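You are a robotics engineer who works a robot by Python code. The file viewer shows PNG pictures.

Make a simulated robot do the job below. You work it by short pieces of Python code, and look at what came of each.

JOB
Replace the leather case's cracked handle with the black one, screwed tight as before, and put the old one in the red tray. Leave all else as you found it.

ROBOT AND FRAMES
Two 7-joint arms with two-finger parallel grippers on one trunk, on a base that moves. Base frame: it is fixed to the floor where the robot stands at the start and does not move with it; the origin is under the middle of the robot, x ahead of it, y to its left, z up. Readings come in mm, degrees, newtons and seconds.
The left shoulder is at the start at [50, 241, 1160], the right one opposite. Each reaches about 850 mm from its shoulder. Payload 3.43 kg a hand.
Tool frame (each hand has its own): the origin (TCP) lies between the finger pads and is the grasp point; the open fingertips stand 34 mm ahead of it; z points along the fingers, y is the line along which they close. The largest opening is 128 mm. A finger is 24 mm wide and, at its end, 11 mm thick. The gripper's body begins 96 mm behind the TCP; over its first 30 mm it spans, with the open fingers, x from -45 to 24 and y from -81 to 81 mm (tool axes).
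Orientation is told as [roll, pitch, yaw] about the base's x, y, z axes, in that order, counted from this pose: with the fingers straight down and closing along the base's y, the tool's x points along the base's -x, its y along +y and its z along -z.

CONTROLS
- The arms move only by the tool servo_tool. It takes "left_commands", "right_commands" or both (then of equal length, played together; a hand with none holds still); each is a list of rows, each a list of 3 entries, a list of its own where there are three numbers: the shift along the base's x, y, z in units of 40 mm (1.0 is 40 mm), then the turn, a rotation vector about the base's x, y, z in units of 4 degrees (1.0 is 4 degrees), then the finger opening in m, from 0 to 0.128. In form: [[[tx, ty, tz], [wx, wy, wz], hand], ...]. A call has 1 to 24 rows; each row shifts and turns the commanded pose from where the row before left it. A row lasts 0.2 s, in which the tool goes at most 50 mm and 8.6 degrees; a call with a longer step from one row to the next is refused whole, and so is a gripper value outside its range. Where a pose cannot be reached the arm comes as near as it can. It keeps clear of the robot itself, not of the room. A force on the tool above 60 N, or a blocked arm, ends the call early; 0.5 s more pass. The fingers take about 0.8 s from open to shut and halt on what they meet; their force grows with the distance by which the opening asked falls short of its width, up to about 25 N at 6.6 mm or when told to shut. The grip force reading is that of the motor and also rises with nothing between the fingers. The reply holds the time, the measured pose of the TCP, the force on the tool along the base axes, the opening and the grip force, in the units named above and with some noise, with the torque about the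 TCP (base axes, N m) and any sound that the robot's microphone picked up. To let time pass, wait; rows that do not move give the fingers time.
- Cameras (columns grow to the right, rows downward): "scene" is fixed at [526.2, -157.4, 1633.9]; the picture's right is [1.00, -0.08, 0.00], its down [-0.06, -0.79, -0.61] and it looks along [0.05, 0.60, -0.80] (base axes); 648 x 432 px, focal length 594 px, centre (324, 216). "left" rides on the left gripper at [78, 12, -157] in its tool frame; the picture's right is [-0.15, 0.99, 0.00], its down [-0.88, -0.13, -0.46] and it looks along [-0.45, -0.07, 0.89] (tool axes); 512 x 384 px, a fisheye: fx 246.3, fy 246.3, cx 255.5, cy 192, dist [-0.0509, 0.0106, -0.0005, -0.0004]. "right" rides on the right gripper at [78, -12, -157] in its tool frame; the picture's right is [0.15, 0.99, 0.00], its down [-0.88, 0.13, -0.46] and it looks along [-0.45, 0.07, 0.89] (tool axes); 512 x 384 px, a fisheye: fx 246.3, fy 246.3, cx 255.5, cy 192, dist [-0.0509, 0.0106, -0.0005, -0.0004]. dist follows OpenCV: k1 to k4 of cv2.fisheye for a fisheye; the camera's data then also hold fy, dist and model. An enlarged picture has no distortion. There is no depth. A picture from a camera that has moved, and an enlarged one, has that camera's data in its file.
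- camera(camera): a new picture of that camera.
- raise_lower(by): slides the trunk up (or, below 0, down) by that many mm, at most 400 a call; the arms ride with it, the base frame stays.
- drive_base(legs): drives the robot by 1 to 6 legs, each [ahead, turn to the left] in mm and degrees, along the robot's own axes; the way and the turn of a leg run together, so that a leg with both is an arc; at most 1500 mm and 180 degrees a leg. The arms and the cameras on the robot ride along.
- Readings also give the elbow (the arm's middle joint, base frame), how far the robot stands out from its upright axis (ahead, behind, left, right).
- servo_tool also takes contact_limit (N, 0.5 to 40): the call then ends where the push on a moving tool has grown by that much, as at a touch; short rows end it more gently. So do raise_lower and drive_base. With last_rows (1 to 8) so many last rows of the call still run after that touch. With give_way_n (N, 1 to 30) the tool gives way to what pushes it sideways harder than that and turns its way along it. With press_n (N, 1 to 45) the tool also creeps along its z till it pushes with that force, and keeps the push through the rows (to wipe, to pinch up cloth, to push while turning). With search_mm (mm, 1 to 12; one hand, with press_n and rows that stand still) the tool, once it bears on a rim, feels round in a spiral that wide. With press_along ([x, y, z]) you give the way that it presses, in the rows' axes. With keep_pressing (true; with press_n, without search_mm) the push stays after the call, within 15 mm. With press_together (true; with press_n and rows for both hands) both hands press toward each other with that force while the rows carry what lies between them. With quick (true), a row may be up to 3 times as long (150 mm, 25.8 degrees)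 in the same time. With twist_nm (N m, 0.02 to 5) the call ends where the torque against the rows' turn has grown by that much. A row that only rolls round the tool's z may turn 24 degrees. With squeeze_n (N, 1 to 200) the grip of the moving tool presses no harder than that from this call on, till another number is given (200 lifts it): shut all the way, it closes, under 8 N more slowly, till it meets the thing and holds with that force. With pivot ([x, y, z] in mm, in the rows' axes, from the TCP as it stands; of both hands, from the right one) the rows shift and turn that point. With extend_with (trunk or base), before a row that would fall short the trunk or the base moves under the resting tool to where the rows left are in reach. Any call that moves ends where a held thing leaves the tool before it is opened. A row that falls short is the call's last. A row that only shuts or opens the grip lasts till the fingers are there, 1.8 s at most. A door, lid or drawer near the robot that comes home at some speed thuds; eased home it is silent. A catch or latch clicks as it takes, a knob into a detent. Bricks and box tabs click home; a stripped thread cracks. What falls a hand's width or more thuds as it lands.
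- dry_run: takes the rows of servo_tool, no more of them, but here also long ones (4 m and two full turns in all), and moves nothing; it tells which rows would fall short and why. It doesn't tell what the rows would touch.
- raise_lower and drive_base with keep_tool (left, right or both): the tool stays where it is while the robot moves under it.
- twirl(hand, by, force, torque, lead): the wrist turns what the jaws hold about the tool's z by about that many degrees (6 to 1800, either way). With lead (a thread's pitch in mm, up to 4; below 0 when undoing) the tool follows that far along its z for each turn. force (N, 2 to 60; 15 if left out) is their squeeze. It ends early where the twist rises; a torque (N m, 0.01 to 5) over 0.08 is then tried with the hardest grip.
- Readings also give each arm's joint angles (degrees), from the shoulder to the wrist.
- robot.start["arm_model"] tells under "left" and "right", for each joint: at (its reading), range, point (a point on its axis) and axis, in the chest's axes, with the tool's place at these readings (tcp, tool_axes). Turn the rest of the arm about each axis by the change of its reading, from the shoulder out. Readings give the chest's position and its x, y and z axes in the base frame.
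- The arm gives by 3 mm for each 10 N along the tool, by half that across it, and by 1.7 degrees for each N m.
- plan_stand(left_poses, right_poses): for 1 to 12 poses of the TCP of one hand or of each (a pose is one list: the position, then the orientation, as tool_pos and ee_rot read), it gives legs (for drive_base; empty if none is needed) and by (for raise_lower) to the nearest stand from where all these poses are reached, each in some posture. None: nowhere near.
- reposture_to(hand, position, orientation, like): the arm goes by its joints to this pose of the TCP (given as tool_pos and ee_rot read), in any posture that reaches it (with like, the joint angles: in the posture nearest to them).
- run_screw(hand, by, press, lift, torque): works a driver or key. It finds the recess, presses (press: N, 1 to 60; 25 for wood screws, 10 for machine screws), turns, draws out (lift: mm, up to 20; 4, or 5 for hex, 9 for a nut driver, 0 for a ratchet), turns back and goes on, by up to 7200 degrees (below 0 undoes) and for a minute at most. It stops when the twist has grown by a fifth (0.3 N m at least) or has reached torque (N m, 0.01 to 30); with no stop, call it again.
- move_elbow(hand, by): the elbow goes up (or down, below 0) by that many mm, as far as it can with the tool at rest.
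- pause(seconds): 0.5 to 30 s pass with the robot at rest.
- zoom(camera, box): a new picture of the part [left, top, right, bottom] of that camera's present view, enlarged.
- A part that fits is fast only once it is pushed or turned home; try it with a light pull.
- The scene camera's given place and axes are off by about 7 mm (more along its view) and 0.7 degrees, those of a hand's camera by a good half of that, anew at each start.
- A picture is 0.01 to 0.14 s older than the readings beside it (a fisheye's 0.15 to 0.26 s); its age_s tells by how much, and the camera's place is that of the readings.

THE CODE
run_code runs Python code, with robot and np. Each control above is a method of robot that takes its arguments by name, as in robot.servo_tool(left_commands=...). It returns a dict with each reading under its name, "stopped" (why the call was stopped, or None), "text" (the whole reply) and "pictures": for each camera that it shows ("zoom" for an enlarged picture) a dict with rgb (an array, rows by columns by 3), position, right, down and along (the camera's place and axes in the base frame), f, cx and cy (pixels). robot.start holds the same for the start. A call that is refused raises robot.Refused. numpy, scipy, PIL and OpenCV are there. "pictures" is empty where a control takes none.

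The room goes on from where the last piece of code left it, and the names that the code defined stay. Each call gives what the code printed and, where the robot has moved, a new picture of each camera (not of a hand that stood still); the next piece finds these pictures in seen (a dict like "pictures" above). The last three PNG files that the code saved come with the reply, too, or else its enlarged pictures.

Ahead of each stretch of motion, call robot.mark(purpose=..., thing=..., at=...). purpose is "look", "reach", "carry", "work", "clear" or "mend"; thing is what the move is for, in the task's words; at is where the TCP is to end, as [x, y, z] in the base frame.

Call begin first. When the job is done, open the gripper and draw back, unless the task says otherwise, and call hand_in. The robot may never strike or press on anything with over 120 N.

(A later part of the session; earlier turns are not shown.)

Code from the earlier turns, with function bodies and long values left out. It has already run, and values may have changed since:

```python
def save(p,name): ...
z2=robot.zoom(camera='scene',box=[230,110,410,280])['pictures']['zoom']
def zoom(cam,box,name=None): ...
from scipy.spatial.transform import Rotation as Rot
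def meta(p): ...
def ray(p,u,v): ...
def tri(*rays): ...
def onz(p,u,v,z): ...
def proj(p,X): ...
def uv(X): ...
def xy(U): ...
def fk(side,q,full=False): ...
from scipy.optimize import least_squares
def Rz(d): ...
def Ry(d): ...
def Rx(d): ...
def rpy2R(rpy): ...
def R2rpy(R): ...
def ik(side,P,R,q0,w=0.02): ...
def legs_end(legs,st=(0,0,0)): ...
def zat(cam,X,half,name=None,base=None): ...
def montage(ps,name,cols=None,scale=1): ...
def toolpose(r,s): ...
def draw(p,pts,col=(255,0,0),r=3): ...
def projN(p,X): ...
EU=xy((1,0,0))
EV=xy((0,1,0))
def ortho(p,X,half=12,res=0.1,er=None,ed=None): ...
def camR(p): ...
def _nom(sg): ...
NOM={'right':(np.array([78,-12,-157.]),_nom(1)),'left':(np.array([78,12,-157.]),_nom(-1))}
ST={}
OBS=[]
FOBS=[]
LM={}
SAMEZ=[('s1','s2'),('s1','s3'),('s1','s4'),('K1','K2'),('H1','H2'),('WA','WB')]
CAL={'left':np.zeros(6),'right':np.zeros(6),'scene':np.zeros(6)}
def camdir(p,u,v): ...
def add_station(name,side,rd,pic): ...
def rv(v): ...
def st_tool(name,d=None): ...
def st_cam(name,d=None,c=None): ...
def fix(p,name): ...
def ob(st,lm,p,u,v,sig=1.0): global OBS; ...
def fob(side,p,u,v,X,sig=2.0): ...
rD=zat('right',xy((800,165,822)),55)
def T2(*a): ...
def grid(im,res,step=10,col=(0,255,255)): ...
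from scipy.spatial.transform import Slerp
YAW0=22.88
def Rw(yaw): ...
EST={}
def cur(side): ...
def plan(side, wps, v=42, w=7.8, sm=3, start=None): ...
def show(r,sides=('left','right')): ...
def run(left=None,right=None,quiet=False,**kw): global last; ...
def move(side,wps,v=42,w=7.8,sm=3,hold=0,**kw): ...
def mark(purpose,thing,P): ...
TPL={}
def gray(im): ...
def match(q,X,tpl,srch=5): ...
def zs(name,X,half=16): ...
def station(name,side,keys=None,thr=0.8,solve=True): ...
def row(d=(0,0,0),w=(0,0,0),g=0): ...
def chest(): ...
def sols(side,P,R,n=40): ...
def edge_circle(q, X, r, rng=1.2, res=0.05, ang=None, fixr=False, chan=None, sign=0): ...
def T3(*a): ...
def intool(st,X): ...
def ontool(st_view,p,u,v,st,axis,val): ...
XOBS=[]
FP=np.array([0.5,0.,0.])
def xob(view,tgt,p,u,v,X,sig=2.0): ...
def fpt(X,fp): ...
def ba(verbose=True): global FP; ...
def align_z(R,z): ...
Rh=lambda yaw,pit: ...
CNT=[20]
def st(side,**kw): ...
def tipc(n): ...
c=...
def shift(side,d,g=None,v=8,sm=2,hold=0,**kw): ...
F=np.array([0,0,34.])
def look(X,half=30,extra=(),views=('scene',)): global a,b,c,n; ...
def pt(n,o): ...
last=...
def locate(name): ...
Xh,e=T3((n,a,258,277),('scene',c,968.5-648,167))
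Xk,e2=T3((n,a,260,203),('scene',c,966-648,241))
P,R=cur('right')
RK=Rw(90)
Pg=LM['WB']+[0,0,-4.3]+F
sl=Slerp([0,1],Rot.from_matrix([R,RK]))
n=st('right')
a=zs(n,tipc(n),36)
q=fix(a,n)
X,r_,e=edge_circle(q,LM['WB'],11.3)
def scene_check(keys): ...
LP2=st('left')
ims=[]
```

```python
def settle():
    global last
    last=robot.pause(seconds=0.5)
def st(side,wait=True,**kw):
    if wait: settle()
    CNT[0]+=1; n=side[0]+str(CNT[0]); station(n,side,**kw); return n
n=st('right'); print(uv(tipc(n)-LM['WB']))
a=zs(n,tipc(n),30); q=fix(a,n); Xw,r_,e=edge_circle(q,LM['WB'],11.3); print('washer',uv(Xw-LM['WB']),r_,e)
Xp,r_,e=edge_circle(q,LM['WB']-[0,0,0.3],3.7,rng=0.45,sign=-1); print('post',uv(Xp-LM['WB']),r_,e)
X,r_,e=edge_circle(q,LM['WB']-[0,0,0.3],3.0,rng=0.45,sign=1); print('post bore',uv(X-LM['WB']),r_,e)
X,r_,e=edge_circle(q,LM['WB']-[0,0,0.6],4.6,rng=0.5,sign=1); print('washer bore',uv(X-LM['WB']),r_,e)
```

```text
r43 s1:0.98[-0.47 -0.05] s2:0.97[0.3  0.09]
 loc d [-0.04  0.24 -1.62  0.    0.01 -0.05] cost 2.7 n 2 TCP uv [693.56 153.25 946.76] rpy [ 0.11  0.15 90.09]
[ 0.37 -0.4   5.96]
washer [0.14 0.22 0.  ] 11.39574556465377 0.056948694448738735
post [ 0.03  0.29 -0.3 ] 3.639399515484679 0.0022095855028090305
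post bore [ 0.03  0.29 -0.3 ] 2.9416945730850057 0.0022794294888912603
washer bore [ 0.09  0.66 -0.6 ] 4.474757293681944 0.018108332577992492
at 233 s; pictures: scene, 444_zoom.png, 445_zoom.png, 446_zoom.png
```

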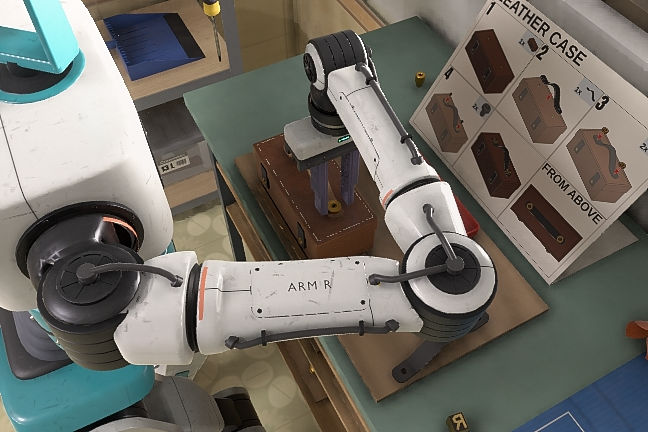

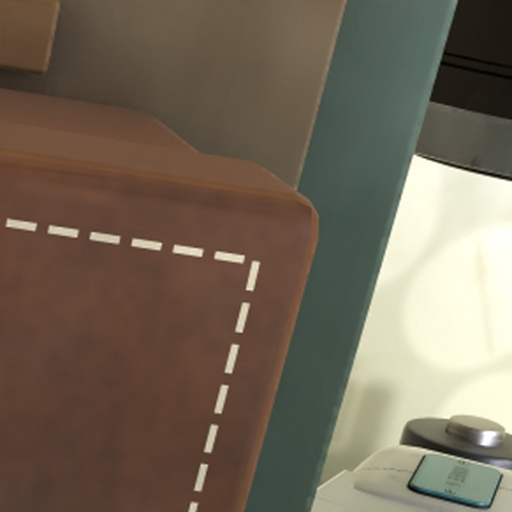

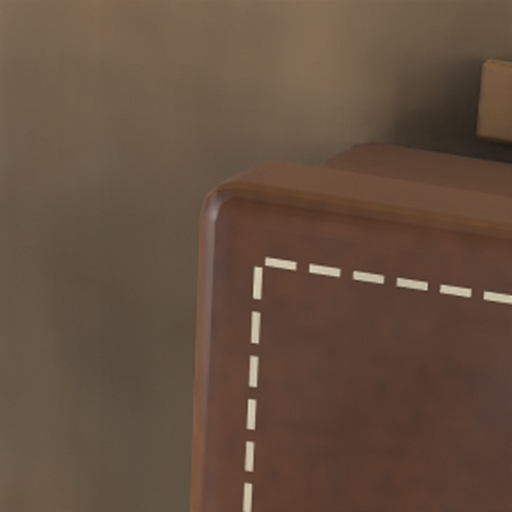

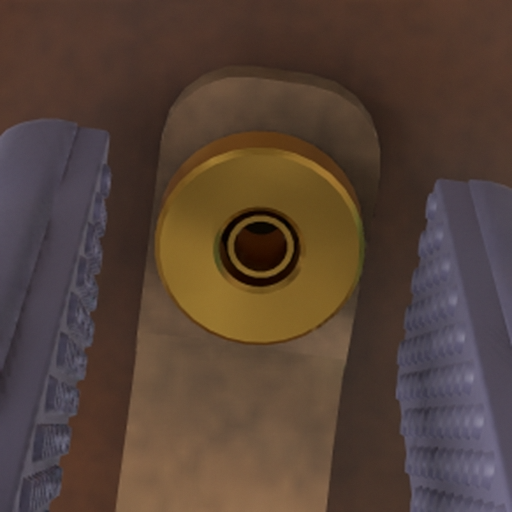

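```python
LM['PB']=Xp.copy(); ob(n,'PB',a,*proj(q,Xp),0.6)
zc_=zs('scene',Xp,12); qs=fix(zc_,'scene'); X,r_,e=edge_circle(qs,Xp,2.94,rng=0.7,sign=1); print('scene post',uv(X-Xp),r_,e)
shift('right',Xw+[0,0,-4.2]-tipc(n),v=6)
run(right=[row(g=0)])
n=st('right',wait=False); print(uv(tipc(n)-Xw)); a=zs(n,tipc(n),30); save(a,'z2.png')
ZB=811.3; WBp=xy((722,8,ZB)); WAp=xy((722,50,ZB))
if 20<last['right_finger_gap']<23.5:
    P,R=cur('right'); mark('carry','right brass washer',WBp+[0,0,2]+F)
    move('right',[(P+[0,0,22],None,0,11),(xy((712,70,915))+F,None,0,35),(WBp+[0,0,40]+F,None,0),(WBp+[0,0,7]+F,None,0,20)])
    if not last['stopped']: run(right=[row([0,0,-2])]*3,contact_limit=2.5)
    look(WBp)
```

```text
scene post [ 0.16 -0.24  0.  ] 2.9383929988433186 0.0028765456948911527
t 234.2 stopped: None
  right uv [692.84 153.1  938.3 ] rot [0.1, 0.2, 113.1] F [-0.7, -0.5, 0.2] M [0.03, -0.01, -0.02] gap 32.5 0.1 q [86.1, 26.8, -82.3, 112.1, 89.1, -97.1, -5.0]
t 235.0 stopped: None
  right uv [692.93 153.06 938.2 ] rot [-0.2, 0.3, 112.8] F [0.06, -0.08, 0.0] M [-0.01, -0.02, 0.0] gap 21.1 25.2 q [86.2, 26.8, -82.3, 112.3, 88.9, -97.1, -4.4]
r44 s1:0.99[-0.72 -0.34] s2:0.96[-0.15 -0.36]
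 loc d [ 0.14  0.64 -1.12  0.01 -0.    0.01] cost 1.5 n 2 TCP uv [692.87 153.55 937.  ] rpy [-0.19  0.27 89.83]
[-0.28 -0.39 -3.8 ]
t 237.6 stopped: None
  right uv [722.34   8.24 854.3 ] rot [-0.2, 0.3, 112.8] F [-0.2, -0.6, -0.5] M [0.02, -0.04, -0.01] gap 21.0 24.8 q [76.7, 51.2, -86.3, 114.3, 79.3, -87.5, -26.7]
t 238.6 stopped: None
  right uv [721.01   7.93 849.  ] rot [-0.3, 0.3, 112.8] F [0.9, 1.4, 0.5] M [0.03, 0.0, 0.0] gap 21.0 25.1 q [76.1, 51.3, -86.6, 114.1, 78.7, -86.9, -26.9]
r45 H1:0.87[-1.96 -0.22]
 loc d [ 1.57  0.8  -0.56  0.01 -0.    0.02] cost 3.1 n 1 TCP uv [722.05   7.86 848.26] rpy [-0.28  0.22 89.83]
tips-target [ 0.22 -0.27  2.96]
at 239 s; pictures: scene, right, z2.png, z1.png
```

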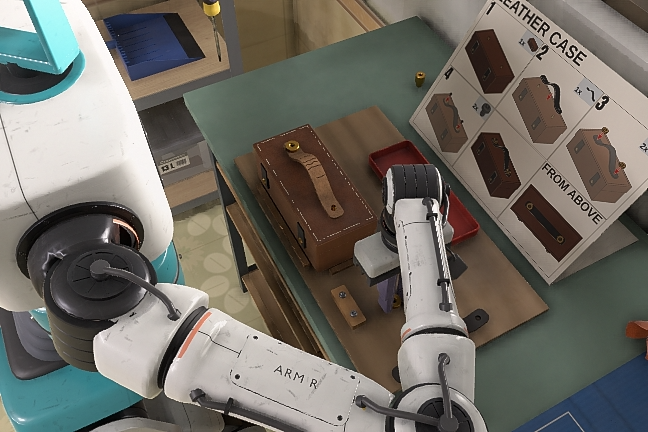

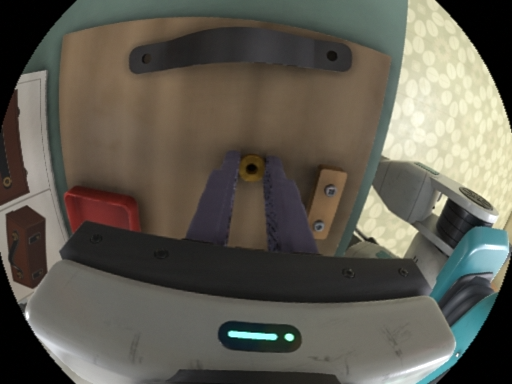

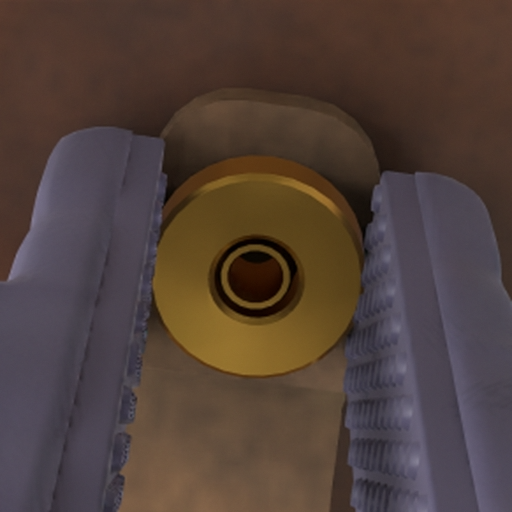

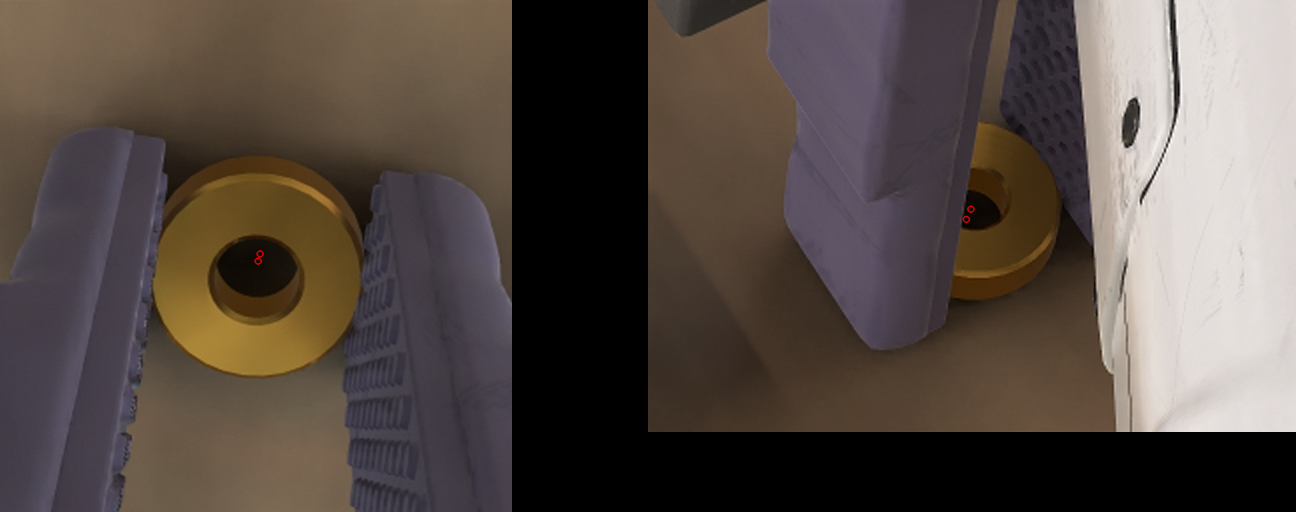

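```python
print(last['right_mean force'])
P,R=cur('right'); Pg=LM['WA']+[0,0,-4.3]+F; RK=Rw(90)
mark('clear','right brass washer',P+[0,0,40])
run(right=[row(g=33)],quiet=True); EST['right']=(P,R)
mark('reach','left brass washer',Pg)
move('right',[(P+[0,0,35],None,33,22),(xy((712,70,935))+F,RK,33),(xy((700,170,958))+F,RK,33),(LM['WA']-12*EV+[0,0,48]+F,RK,33),(Pg+[0,0,11],RK,33,16)])
n=st('right'); print(uv(tipc(n)-LM['WA']))
a=zs(n,tipc(n),30); q=fix(a,n); Xw,r_,e=edge_circle(q,LM['WA'],11.3); print('washer',uv(Xw-LM['WA']),r_,e)
def post(q,X0):
    X,r_,e=edge_circle(q,X0,2.94,rng=0.8,sign=1,fixr=True); X,r_,e=edge_circle(q,X,2.94,rng=0.4,sign=1); print(' post',uv(X-X0),round(r_,2),round(e,3)); return X,(e<0.03 and abs(r_-2.94)<0.12)
Xp,ok=post(q,Xw-[0,0,0.3])
if ok: LM['PA']=Xp.copy(); ob(n,'PA',a,*proj(q,Xp),0.6)
save(a,'z1.png')
if np.linalg.norm((Xw-tipc(n))[:2])<3:
    shift('right',Xw+[0,0,-4.2]-tipc(n),v=6)
    run(right=[row(g=0)])
    n=st('right',wait=False); print(uv(tipc(n)-Xw)); a=zs(n,tipc(n),30); save(a,'z2.png')
    if 20<last['right_finger_gap']<23.5:
        P,R=cur('right'); mark('carry','left brass washer',WAp+[0,0,2]+F)
        move('right',[(P+[0,0,18],None,0,11),(P+[0,0,50]+8*EU-10*EV,None,0,30),(xy((716,170,950))+F,None,0),(xy((722,62,915))+F,None,0,40),(WAp+[0,0,40]+F,None,0),(WAp+[0,0,7]+F,None,0,20)])
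        if not last['stopped']: run(right=[row([0,0,-2])]*3,contact_limit=2.5)
        look(WAp); print(last['right_mean force'])
```

```text
[0.07, 0.69, 1.35]
t 243.5 stopped: None
  right uv [692.58 301.06 946.5 ] rot [-0.1, 0.0, 112.7] F [-0.4, 0.0, 0.9] M [0.0, 0.0, -0.02] gap 32.9 0.1 q [89.3, -0.3, -84.2, 89.5, 89.2, -95.8, 0.0]
r46 
 loc d [0. 0. 0. 0. 0. 0.] cost 0.0 n 0 TCP uv [691.8  300.07 946.99] rpy [-0.05 -0.03 89.76]
[-0.65  0.13  6.24]
washer [-0.95 -1.01  0.  ] 11.46414757461827 0.080694413881087
 post [-0.02  0.06  0.  ] 2.96 0.004
t 244.9 stopped: None
  right uv [691.34 298.33 936.2 ] rot [-0.1, 0.0, 112.7] F [0.3, 0.4, 0.0] M [-0.01, 0.01, 0.03] gap 32.9 0.0 q [88.2, 0.1, -85.1, 90.3, 88.2, -94.9, 0.3]
t 245.7 stopped: None
  right uv [691.87 298.32 936.2 ] rot [-0.1, -0.1, 112.6] F [0.22, 0.19, -0.01] M [0.03, -0.05, -0.02] gap 21.4 25.0 q [88.2, 0.2, -85.1, 90.2, 88.2, -94.9, 0.3]
r47 
 loc d [0. 0. 0. 0. 0. 0.] cost 0.0 n 0 TCP uv [690.94 298.88 936.38] rpy [-0.11 -0.08 89.7 ]
[-0.52 -0.03 -4.38]
t 248.9 stopped: None
  right uv [721.27  51.47 851.6 ] rot [0.1, -0.1, 112.8] F [0.1, 0.1, -0.7] M [0.0, 0.02, 0.03] gap 21.4 24.8 q [76.8, 44.2, -86.8, 112.6, 79.0, -88.0, -21.3]
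t 250.0 stopped: None
  right uv [721.11  50.57 845.  ] rot [0.1, -0.2, 112.8] F [0.4, 0.8, -0.3] M [-0.01, 0.03, 0.0] gap 21.4 24.8 q [76.3, 44.3, -87.1, 112.4, 78.4, -87.5, -21.5]
r48 
 loc d [0. 0. 0. 0. 0. 0.] cost 0.0 n 0 TCP uv [721.05  50.63 845.99] rpy [ 0.04 -0.12 89.86]
tips-target [-0.97  0.7   0.69]
[-0.2, -0.13, 0.85]
at 251 s; pictures: scene, right, z2.png, z1.png
```

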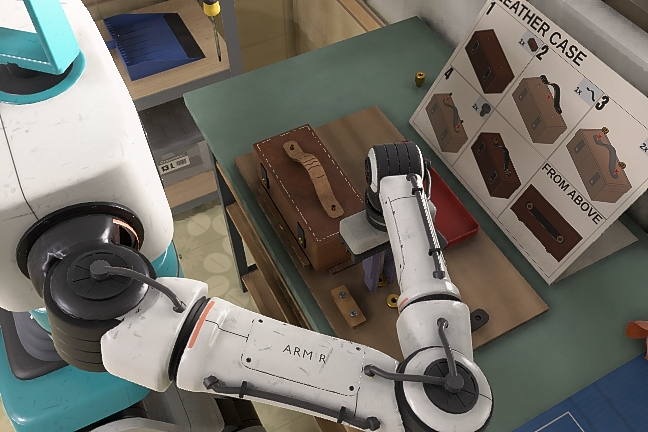

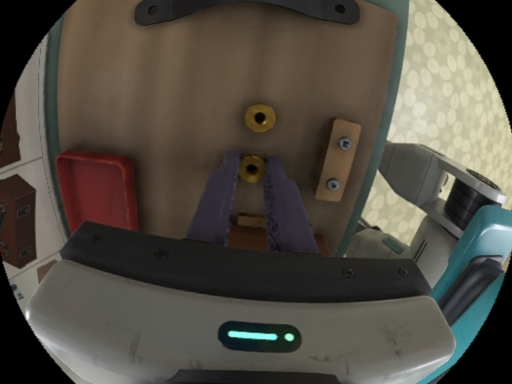

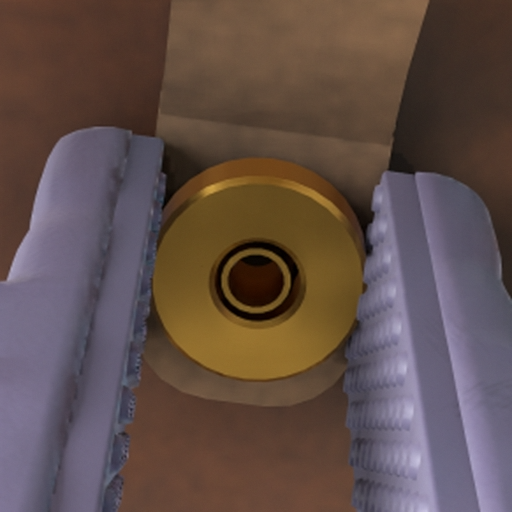

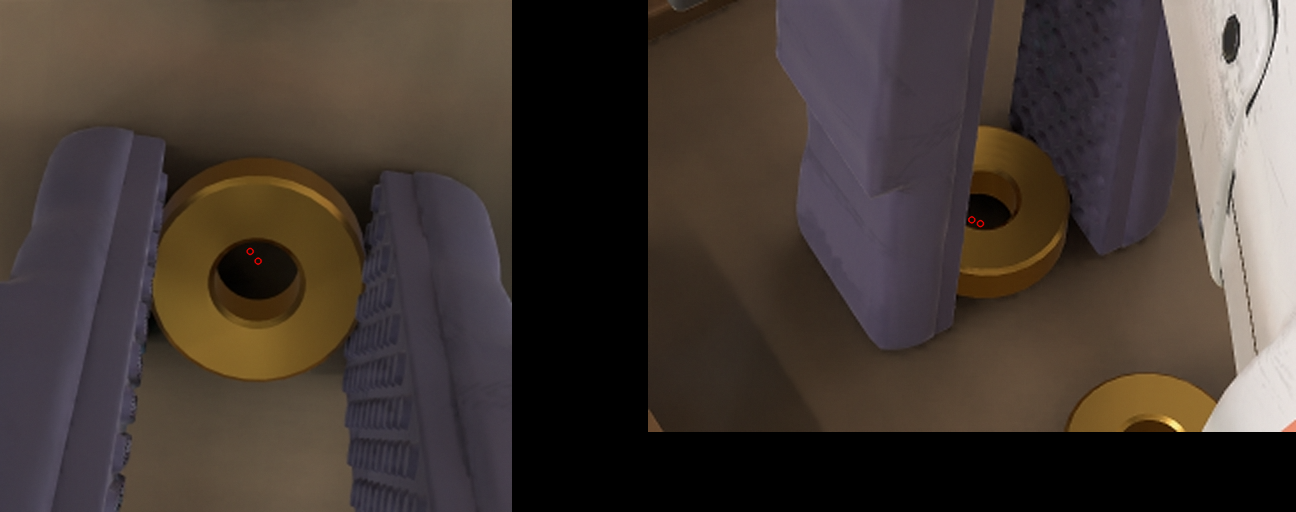

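```python
LM['PA']=LM['WA']-[0,0,0.3]
for k in ('PA','PB'):
    for s in ('scene',LP2):
        z=zs(s,LM[k],12 if s=='scene' else 16); q=fix(z,s); X,ok=post(q,LM[k])
        if ok: ob(s,k,z,*proj(q,X),0.7)
sH=zs('scene',(LM['PA']+LM['PB'])/2+[0,0,10],42); lH=zs(LP2,(LM['PA']+LM['PB'])/2+[0,0,10],36); montage([sH,lH],'z2.png')
print('arch',T2(('scene',z2,293,152),('r1',rD,358,78)))
P,R=cur('right'); HC=(LM['WA']+LM['WB'])/2; HC[2]=922; Pg=HC+F; RK=Rw(90)
mark('clear','left brass washer',P+[0,0,40])
run(right=[row(g=33)],quiet=True); EST['right']=(P,R)
mark('reach','cracked handle',Pg)
move('right',[(P+[0,0,50],None,33,25),(xy((718,66,930))+F,RK,40),(HC+[0,0,36]-25*EV+F,RK,40),(Pg+[0,0,20],RK,40,25),(Pg,RK,40,12)])
n=st('right'); print(uv(tipc(n)-HC))
a=zs(n,LM['PB'],20); b=zs(n,LM['PA'],20); c=zs(n,tipc(n),45); montage([a,b,c],'z1.png')
```

```text
post [-0.15 -0.04  0.  ] 2.93 0.005
 post [ 0.07 -0.39  0.  ] 2.87 0.006
 post [-0.02 -0.24  0.  ] 2.94 0.003
 post [ 0.81 -1.03  0.  ] 2.94 0.16
arch (array([681.45, 217.44, 934.  ]), [0.3, 0.3])
t 254.2 stopped: None
  right uv [694.57 227.77 956.8 ] rot [0.1, 0.4, 112.8] F [0.9, -0.3, -0.1] M [0.01, -0.01, 0.02] gap 39.3 0.0 q [88.2, 12.7, -82.3, 101.6, 89.8, -97.9, -1.0]
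r49 s1:0.99[-1.23 -0.97] s2:0.97[-0.74 -0.98]
 loc d [ 0.54  1.05 -1.04  0.02 -0.    0.01] cost 2.2 n 2 TCP uv [694.61 228.46 955.49] rpy [ 0.05  0.31 89.91]
[ 1.77  1.51 -0.51]
at 255 s; pictures: scene, right, z2.png, z1.png
```

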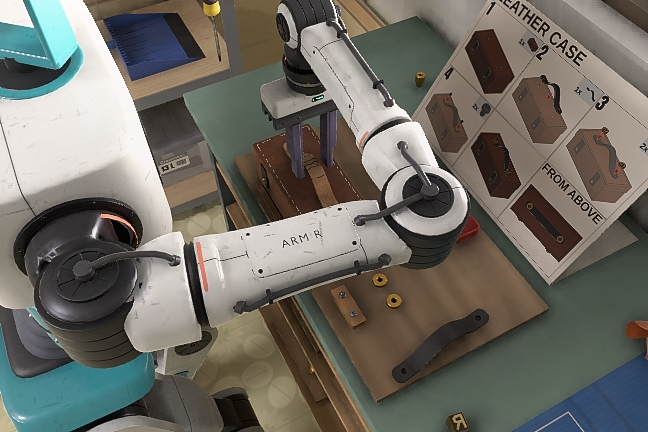

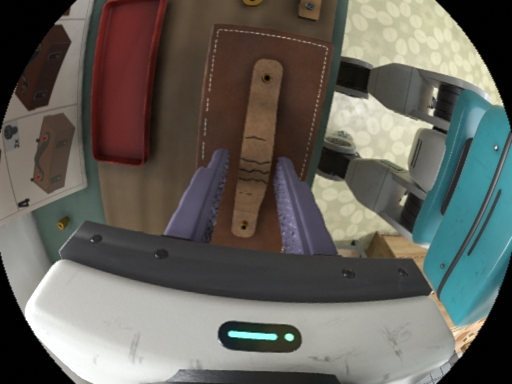

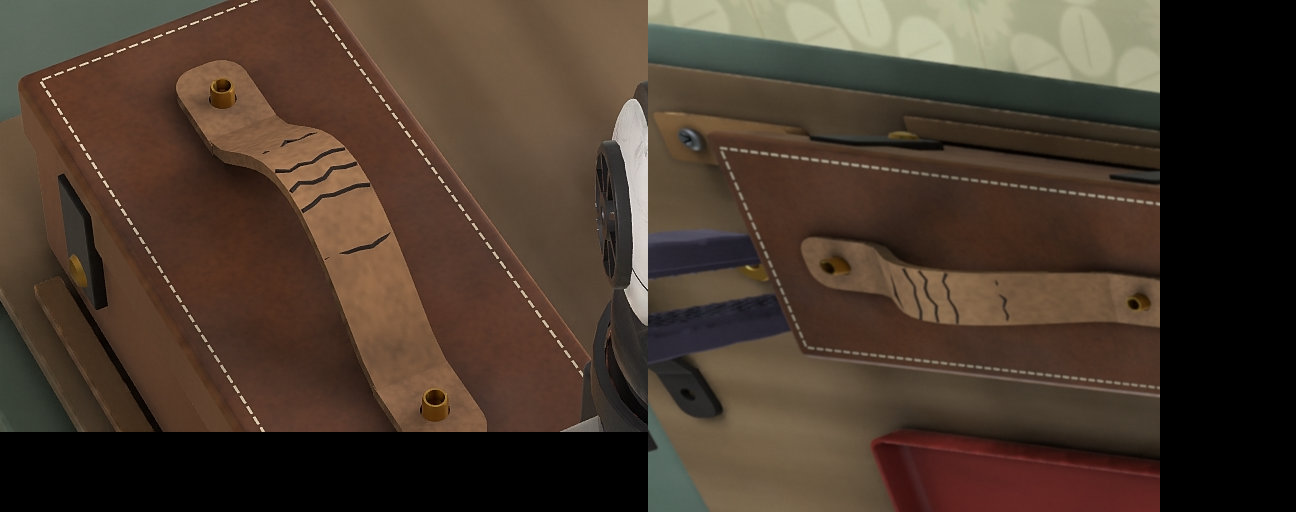

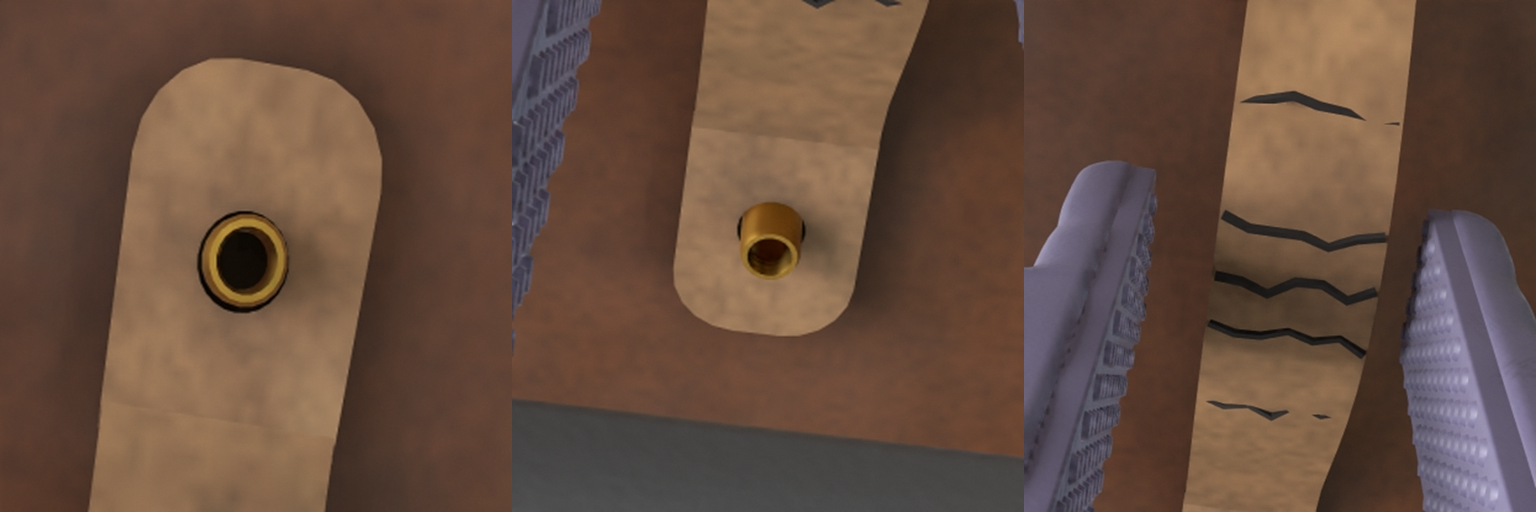

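```python
for k,z in (('PB',a),('PA',b)):
    q=fix(z,n); X,ok=post(q,LM[k])
    if ok: ob(n,k,z,*proj(q,X),0.6)
FRESH={'r0','l0','r1','l1','l2','l5','l42','r28','r32'}
def sprior(s): return np.array([.8,.8,.8,.07,.07,.07])*(1 if (s in FRESH or int(s[1:])>=43) else np.array([1.6,1.6,3,2,2,3]))
def ba(verbose=True):
    global FP
    used={o[0] for o in OBS}|{o[0] for o in XOBS}|{o[1] for o in XOBS}
    sts=[s for s in ST if s in used]; lms=sorted({o[1] for o in OBS})
    for l in lms:
        if l not in LM:
            rs=[]
            for o in OBS:
                if o[1]==l:
                    c,R=st_cam(o[0]); d=R@np.r_[o[2],1]; rs.append((c,d/np.linalg.norm(d)))
            LM[l]=tri(*rs)[0]
    x0=np.concatenate([CAL['left'],CAL['right'],CAL['scene']]+[ST[s]['d'] for s in sts]+[LM[l] for l in lms]+[FP])
    def un(x):
        cal={'left':x[:6],'right':x[6:12],'scene':x[12:18]}
        ds={s:x[18+6*i:24+6*i] for i,s in enumerate(sts)}; k=18+6*len(sts)
        return cal,ds,{l:x[k+3*i:k+3*i+3] for i,l in enumerate(lms)}
    def f(x):
        cal,ds,L=un(x); r=[]; fp=x[-3:]
        cams={s:st_cam(s,ds[s],cal[ST[s]['side']]) for s in sts}; cams['scene']=st_cam('scene',None,cal['scene'])
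        for s,l,n_,w in OBS:
            o,R=cams[s]; c=R.T@(L[l]-o); r.append((c[:2]/c[2]-n_)*w)
        mt={s:(NOM[s][0]+cal[s][:3],rv(cal[s][3:])@NOM[s][1]) for s in NOM}
        for s,X,n_,w in FOBS:
            c=mt[s][1].T@(fpt(X,fp)-mt[s][0]); r.append((c[:2]/c[2]-n_)*w)
        for s,t,X,n_,w in XOBS:
            P,Rt=st_tool(t,ds[t]); o,R=cams[s]; c=R.T@(P+Rt@fpt(X,fp)-o); r.append((c[:2]/c[2]-n_)*w)
        for s in ('left','right'): r.append(cal[s]/[3,3,3,.3,.3,.3])
        r.append(cal['scene']/[6,6,6,.5,.5,.5]); r.append(fp/[2,1,0.3])
        for s in sts: r.append(ds[s]/sprior(s))
        r.append([(L[a][2]-L[b][2])/0.1 for a,b in SAMEZ if a in L and b in L])
        r.append(np.concatenate([(L[l]-LM[l])/200 for l in lms]))
        return np.concatenate(r)
    s=least_squares(f,x0,method='lm'); cal,ds,L=un(s.x); FP=s.x[-3:]
    CAL.update(cal); LM.update(L)
    for k in sts: ST[k]['d']=ds[k]
    if verbose:
        sd=np.sqrt(np.diag(np.linalg.inv(s.jac.T@s.jac))); cs,dd,Ls=un(sd)
        print('cost',round(2*s.cost,1),'dof',len(s.fun)-len(s.x)-3*len(lms),'FP',FP,sd[-3:])
        for k in cal: print(k,cal[k],'+-',cs[k])
        for l in lms: print(l,uv(L[l]),'+-',Ls[l])
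        for i,o in enumerate(OBS+FOBS+XOBS):
            e=s.fun[2*i:2*i+2]
            if np.abs(e).max()>2.3: print(' res',o[0],o[1],e)
OBS[:]=[o for o in OBS if o[0]!='r41']; SAMEZ.append(('PA','PB'))
ba(); locate(n)
print('post spacing',np.linalg.norm(LM['PA']-LM['PB']),'hole spacing',np.linalg.norm(LM['H1']-LM['H2']))
t1=zs(n,xy((875,175,822)),95)
montage([grid(ortho(fix(t1,n),xy((875,170,z)),(140,60),0.25),0.25) for z in (830,813)],'z1.png',1)
```

```text
post [ 0.04 -0.27  0.  ] 2.95 0.001
 post [-0.07  0.65  0.  ] 2.93 0.004
cost 142.9 dof 373 FP [ 0.94 -0.04 -0.02] [0.08 0.07 0.29]
left [-2.24  1.66 -4.18  0.13 -0.22 -0.33] +- [0.24 0.21 0.44 0.04 0.05 0.05]
right [-3.79  3.26  0.1  -0.14 -0.1  -0.04] +- [0.18 0.15 0.4  0.03 0.04 0.05]
scene [-5.51  3.43 -4.22 -0.22  0.31 -0.51] +- [1.46 1.04 1.28 0.08 0.08 0.06]
H1 [674.59 -95.68 816.42] +- [0.29 0.33 0.53]
H2 [819.45 -76.26 816.41] +- [0.36 0.33 0.53]
K1 [653.66  13.03 823.88] +- [0.23 0.24 0.5 ]
K2 [653.49  49.11 823.87] +- [0.21 0.22 0.49]
PA [692.13 299.41 907.46] +- [0.21 0.22 0.46]
PB [692.87 153.33 907.44] +- [0.18 0.19 0.46]
WA [692.26 299.52 907.56] +- [0.22 0.23 0.47]
WB [692.87 153.38 907.56] +- [0.2  0.2  0.47]
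h30 [652.23  10.7  844.07] +- [0.26 0.28 0.57]
s1 [645.32 113.14 897.11] +- [0.19 0.19 0.45]
s2 [741.14 113.71 897.15] +- [0.19 0.19 0.45]
s3 [644.   339.29 897.12] +- [0.21 0.21 0.46]
s4 [739.91 340.13 897.09] +- [0.21 0.22 0.46]
tip5 [801.17 252.71 947.35] +- [0.46 0.48 0.71]
 loc d [ 0.34  0.56 -0.51 -0.07 -0.07  0.02] cost 4.0 n 4 TCP uv [694.24 228.08 956.02] rpy [ 0.02  0.42 89.92]
post spacing 146.08947767774703 hole spacing 146.1570981435808
at 255 s; pictures: z1.png
```

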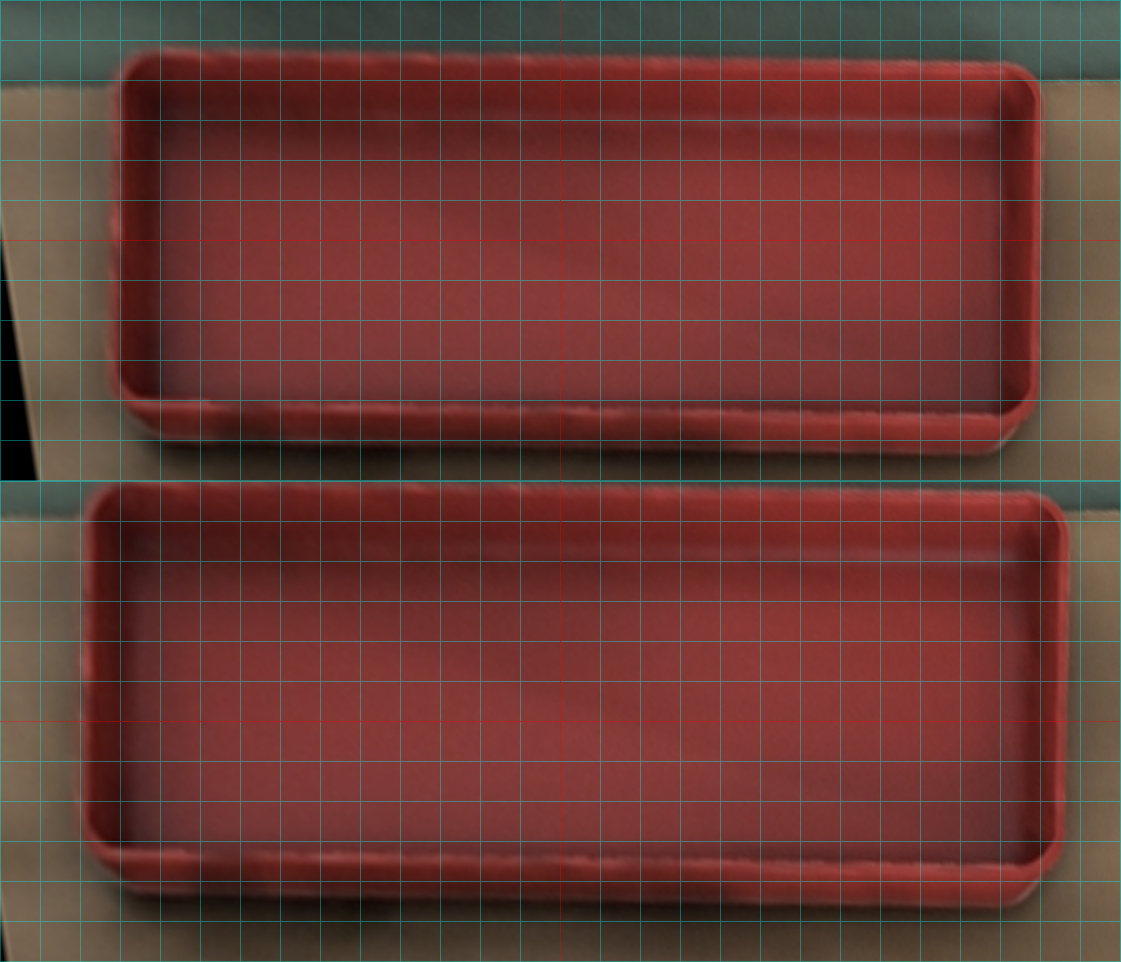

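```python
HC=(LM['PA']+LM['PB'])/2; e=tipc(n)-HC; print(uv(e))
P,R=cur('right'); du=-(e@EU)*EU
run(right=[row(du,g=30),row(g=0)])
if 18<last['right_finger_gap']<26:
    PT=xy((874,167,815+25))+F
    mark('carry','cracked handle',PT)
    run(right=[row([0,0,4])]*3,contact_limit=8)
    if not last['stopped']:
        EST['right']=(P+du+[0,0,12],R)
        rr,o=plan('right',[(P+[0,0,30]+10*EU,None,0,20),(PT+[0,0,95]-30*EU,Rw(89),0),(PT+[0,0,45],None,0,35),(PT+[0,0,7],None,0,18)])
        d=robot.dry_run(right_commands=rr+[row([0,0,-10])])['text']; print(d)
        if 'every row' in d:
            run(right=rr)
            if not last['stopped']: run(right=[row([0,0,-2.5])]*4,contact_limit=2.5)
            n=st('right'); print(last['right_mean force'])
```

```text
[ 1.72  1.46 14.57]
t 255.3 stopped: None
  right uv [693.75 226.59 955.4 ] rot [0.0, 0.4, 112.9] F [-0.6, 0.1, -0.1] M [-0.03, 0.0, 0.02] gap 23.9 25.3 q [88.1, 12.8, -82.4, 102.0, 89.7, -97.9, -0.8]
t 256.3 stopped: None
  right uv [692.91 227.16 968.9 ] rot [0.0, 0.5, 112.8] F [-0.6, -0.4, -0.9] M [0.01, 0.01, -0.03] gap 23.3 24.3 q [89.2, 12.7, -81.1, 101.8, 91.1, -99.1, -0.6]
every row is in reach
t 259.0 stopped: None
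  right uv [874.12 165.49 880.8 ] rot [-0.3, -0.2, 112.1] F [0.4, -0.7, -0.3] M [-0.03, 0.02, -0.01] gap 23.3 25.2 q [83.1, 10.7, -86.5, 61.6, 82.9, -88.4, -38.3]
t 260.3 stopped: stopped in row 4 (right hand): the force on the tool changed by as much as was asked; the commanded pose now lies on the row's line, as far along as the tool got
  right uv [873.72 166.09 874.9 ] rot [-0.2, -0.2, 112.1] F [0.8, 0.3, -0.2] M [0.01, 0.04, -0.04] gap 23.3 25.1 q [82.5, 10.5, -86.5, 61.3, 82.5, -87.9, -38.4]
r50 s2:0.93[-1.81  0.62]
 loc d [ 0.82 -0.11 -1.01  0.01 -0.01  0.01] cost 1.5 n 1 TCP uv [874.19 165.84 874.65] rpy [-0.2  -0.27 89.2 ]
[0.26, 0.31, -0.01]
at 261 s; pictures: scene, right, 510_zoom.png
```

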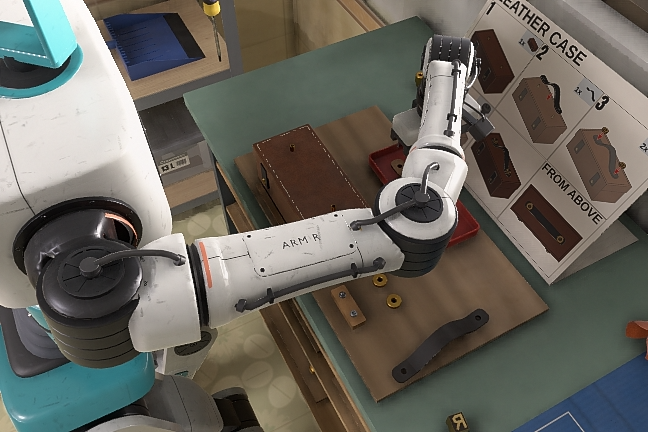

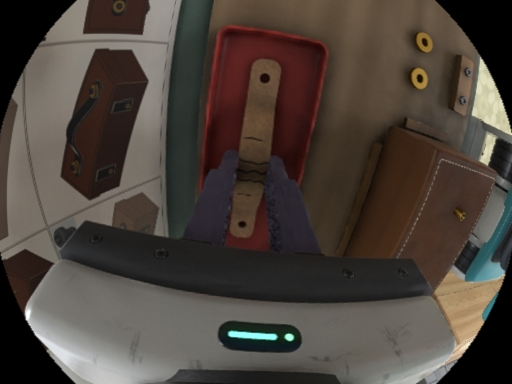

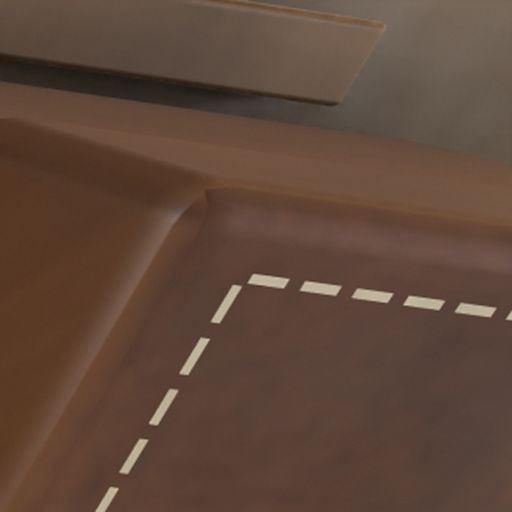

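```python
P,R=cur('right'); BC=(LM['H1']+LM['H2'])/2; dH=LM['H2']-LM['H1']; yH=np.degrees(np.arctan2(dH[1],dH[0]))-YAW0; print(yH)
BC[2]=837.2; Pg=BC+F; RK=Rw(yH); sl=Slerp([0,1],Rot.from_matrix([R,RK]))
mark('clear','cracked handle',P+[0,0,40])
run(right=[row(g=38)],quiet=True); EST['right']=(P,R)
mark('reach','black handle',Pg)
move('right',[(P+[0,0,42],None,38,20),(Pg+[0,0,48],sl(0.97).as_matrix(),40),(Pg+[0,0,12],RK,40,18)])
n=st('right'); print(uv(tipc(n)-BC))
a=zs(n,LM['H1'],20); b=zs(n,LM['H2'],20); montage([a,b],'z1.png')
def hole(q,X0,r=4.45):
    X,r_,e=edge_circle(q,X0,r,rng=1.0,fixr=True); X,r_,e=edge_circle(q,X,r,rng=0.45,sign=1); print(' hole',uv(X-X0),round(r_,2),round(e,3)); return X,(e<0.05 and abs(r_-r)<0.25)
for k,z in (('H1',a),('H2',b)): hole(fix(z,n),LM[k])
```

```text
7.3559280451521225
t 265.3 stopped: None
  right uv [746.92 -86.48 883.  ] rot [0.3, 0.1, 30.6] F [-0.1, -0.6, -1.0] M [-0.02, 0.01, 0.03] gap 38.4 0.0 q [77.1, 62.7, -81.9, 107.8, 83.6, -88.4, 37.2]
r51 s2:0.98[-0.03  0.6 ] H1:0.81[0.18 0.29]
 loc d [ 0.02 -0.39 -0.16 -0.01  0.02 -0.06] cost 0.9 n 2 TCP uv [746.84 -86.7  883.05] rpy [0.32 0.02 7.64]
[-0.22 -0.55 11.85]
 hole [ 0.1  -0.16  0.  ] 4.52 0.047
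 hole [ 0.33 -0.08  0.  ] 4.51 0.044
at 266 s; pictures: scene, right, z1.png
```

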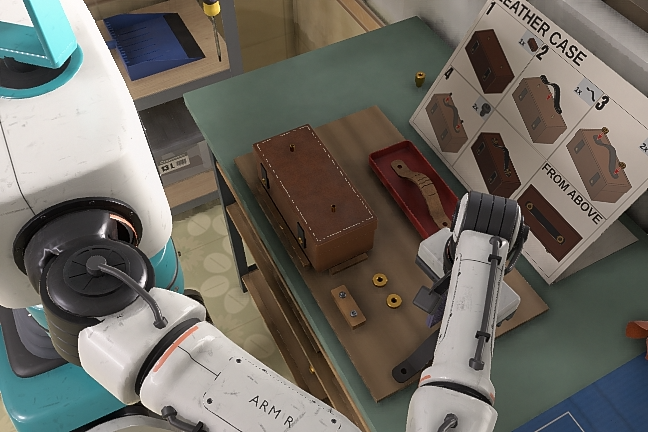

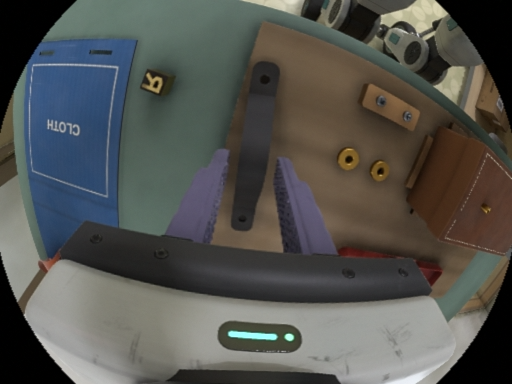

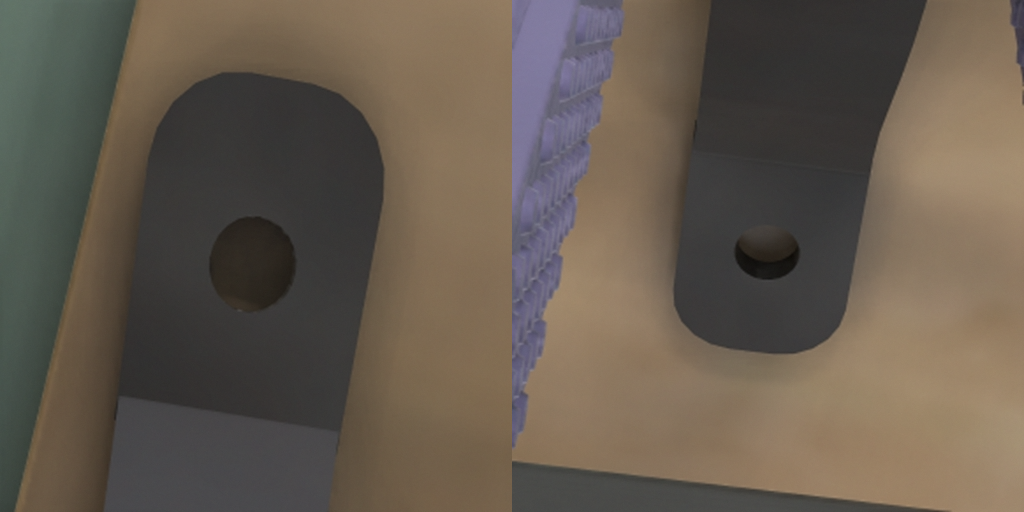

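```python
def bore(q,X0):
    X,r_,e=edge_circle(q,X0,11.3,rng=2.0,fixr=True); X,r_,e=edge_circle(q,X,11.3,rng=0.7); return X,r_,e
for k,X0 in (('wb',WBp+[0,0,7]),('wa',WAp+[0,0,7])):
    rs=[]
    for s in ('scene',n):
        z=zs(s,X0,16); q=fix(z,s); X,r_,e=bore(q,X0); print(k,s,uv(X),r_,e); rs.append(ray(q,*proj(q,X)))
    LM[k],e=tri(*rs); print(uv(LM[k]),e)
shift('right',BC-tipc(n),v=6)
run(right=[row(g=0)])
TH={k:TPL.pop(k) for k in ('H1','H2')}
n=st('right'); print(uv(tipc(n)-BC))
def hole(q,X0,r=4.5):
    X,r_,e=edge_circle(q,X0,r,rng=1.2,fixr=True); X,r_,e=edge_circle(q,X,r,rng=0.4); print(' hole',uv(X-X0),round(r_,2),round(e,3)); return X,(e<0.06 and abs(r_-r)<0.25)
HT={}; ims=[]
for k in ('H1','H2'):
    z=zs(n,LM[k],20); X,ok=hole(fix(z,n),LM[k]); HT[k]=intool(n,X); ims.append(draw(fix(z,n),[X+4.5*(np.cos(t)*EU+np.sin(t)*EV) for t in np.arange(0,6.28,0.52)],r=1))
print(HT,np.linalg.norm(HT['H1']-HT['H2'])); montage(ims,'z1.png')
```

```text
wb scene [721.54   7.64 818.3 ] 11.338764448839642 0.0875253649920964
wb r51 [721.72   7.78 818.3 ] 11.367679717760662 0.05366651643256226
[721.77   7.94 817.81] [0.09, 0.09]
wa scene [721.55  50.02 818.3 ] 11.348605957700986 0.09855814872541124
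wa r51 [721.67  50.31 818.3 ] 11.449987478356867 0.05136435533076167
[721.47  49.87 818.79] [0.12, 0.12]
t 266.6 stopped: None
  right uv [748.75 -86.26 871.6 ] rot [0.3, 0.1, 30.6] F [-0.3, 0.0, 0.0] M [0.05, 0.02, 0.03] gap 38.4 0.1 q [75.9, 62.4, -82.3, 107.4, 82.6, -87.1, 37.2]
t 267.4 stopped: None
  right uv [748.75 -86.26 871.6 ] rot [0.4, 0.0, 30.1] F [0.07, 0.15, 0.21] M [0.0, 0.01, -0.02] gap 23.6 25.3 q [75.8, 62.4, -82.3, 107.4, 82.6, -87.1, 37.7]
r52 s2:0.98[0.57 0.71]
 loc d [-0.29 -0.2  -0.36 -0.01 -0.    0.01] cost 0.2 n 1 TCP uv [747.68 -86.16 871.87] rpy [0.35 0.06 7.2 ]
[0.59 0.01 0.67]
 hole [ 0.22 -0.    0.  ] 4.49 0.05
 hole [ 0.32 -0.3   0.  ] 4.52 0.003
{'H1': array([73.43, -0.29, 55.51]), 'H2': array([-72.79,  -0.21,  55.39])} 146.22001442676552
at 268 s; pictures: scene, right, z1.png
```

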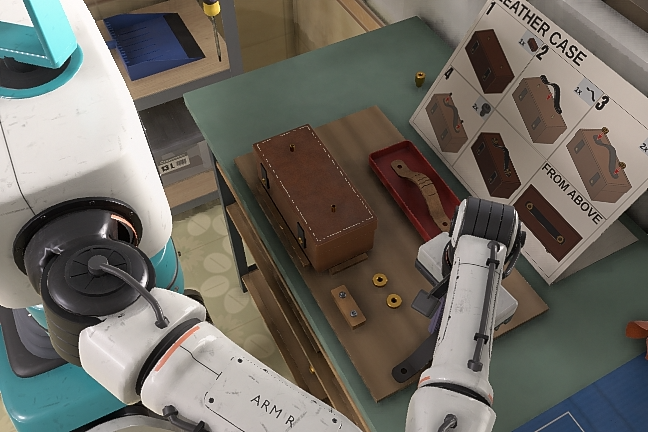

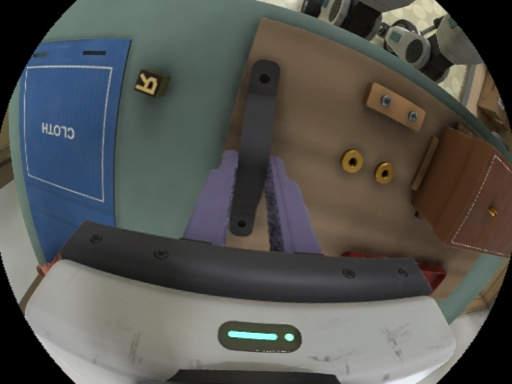

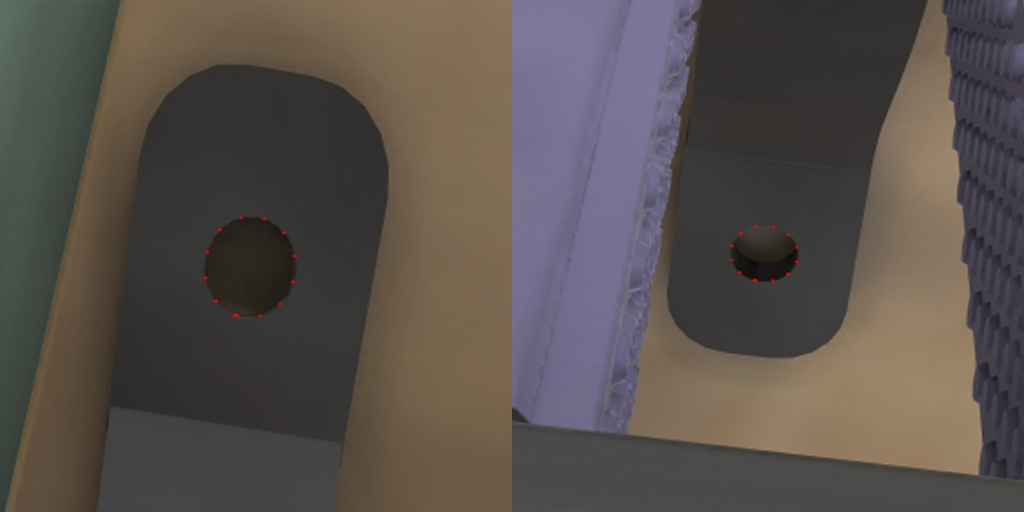

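```python
P,R=cur('right'); HM=(HT['H1']+HT['H2'])/2; HC=(LM['PA']+LM['PB'])/2
dP=LM['PA']-LM['PB']; yP=np.degrees(np.arctan2(dP[1],dP[0]))-YAW0; RK=Rw(yP); print(yP)
Pg=HC+[0,0,4.2+3.5]-RK@HM; sl=Slerp([0,1],Rot.from_matrix([R,RK]))
mark('carry','black handle',Pg-[0,0,14])
move('right',[(P+[0,0,40],None,0,22),(xy((728,15,992)),sl(0.45).as_matrix(),0),(Pg+[0,0,22]-8*EV,RK,0),(Pg,RK,0,11)])
def herr():
    global n,a,b
    n=st('right'); out=[]; ims=[]
    for k,p in (('H1','PB'),('H2','PA')):
        X0=pt(n,HT[k]); z=zs(n,X0,20); X,ok=hole(fix(z,n),X0); print(k,'model',uv(X0-LM[p]),'seen',uv(X-LM[p])); out.append(X0-LM[p])
        circ=lambda X,r:[X+r*(np.cos(t)*EU+np.sin(t)*EV) for t in np.arange(0,6.28,0.52)]
        im=draw(fix(z,n),circ(X0,4.5),r=1); q=fix(z,n); q['rgb']=im; ims.append(draw(q,circ(LM[p],3.64),(0,255,0),r=1))
    ims+=[zs('scene',LM['PA'],14),zs(LP2,LM['PA'],16)]
    montage(ims,'z1.png',2); return out
E=herr()
```

```text
90.01000417769177
t 271.7 stopped: None
  right uv [691.15 226.59 969.6 ] rot [0.0, 0.0, 113.0] F [0.1, 0.0, -1.1] M [0.02, 0.01, 0.02] gap 23.5 25.2 q [89.2, 13.1, -80.7, 102.5, 91.1, -99.0, -0.6]
r53 s1:0.99[-1.4  -0.34] s2:0.98[-1.33 -0.4 ]
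 loc d [ 1.05  0.8  -0.15  0.01 -0.01  0.03] cost 1.9 n 2 TCP uv [691.33 226.24 970.54] rpy [-0.02 -0.07 90.02]
 hole [-0.12 -0.14  0.  ] 4.21 0.1
H1 model [-0.84 -0.45  7.49] seen [-0.96 -0.59  7.49]
 hole [0.   0.02 0.  ] 4.51 0.047
H2 model [-0.95 -0.32  7.78] seen [-0.95 -0.3   7.78]
at 272 s; pictures: scene, right, z1.png
```

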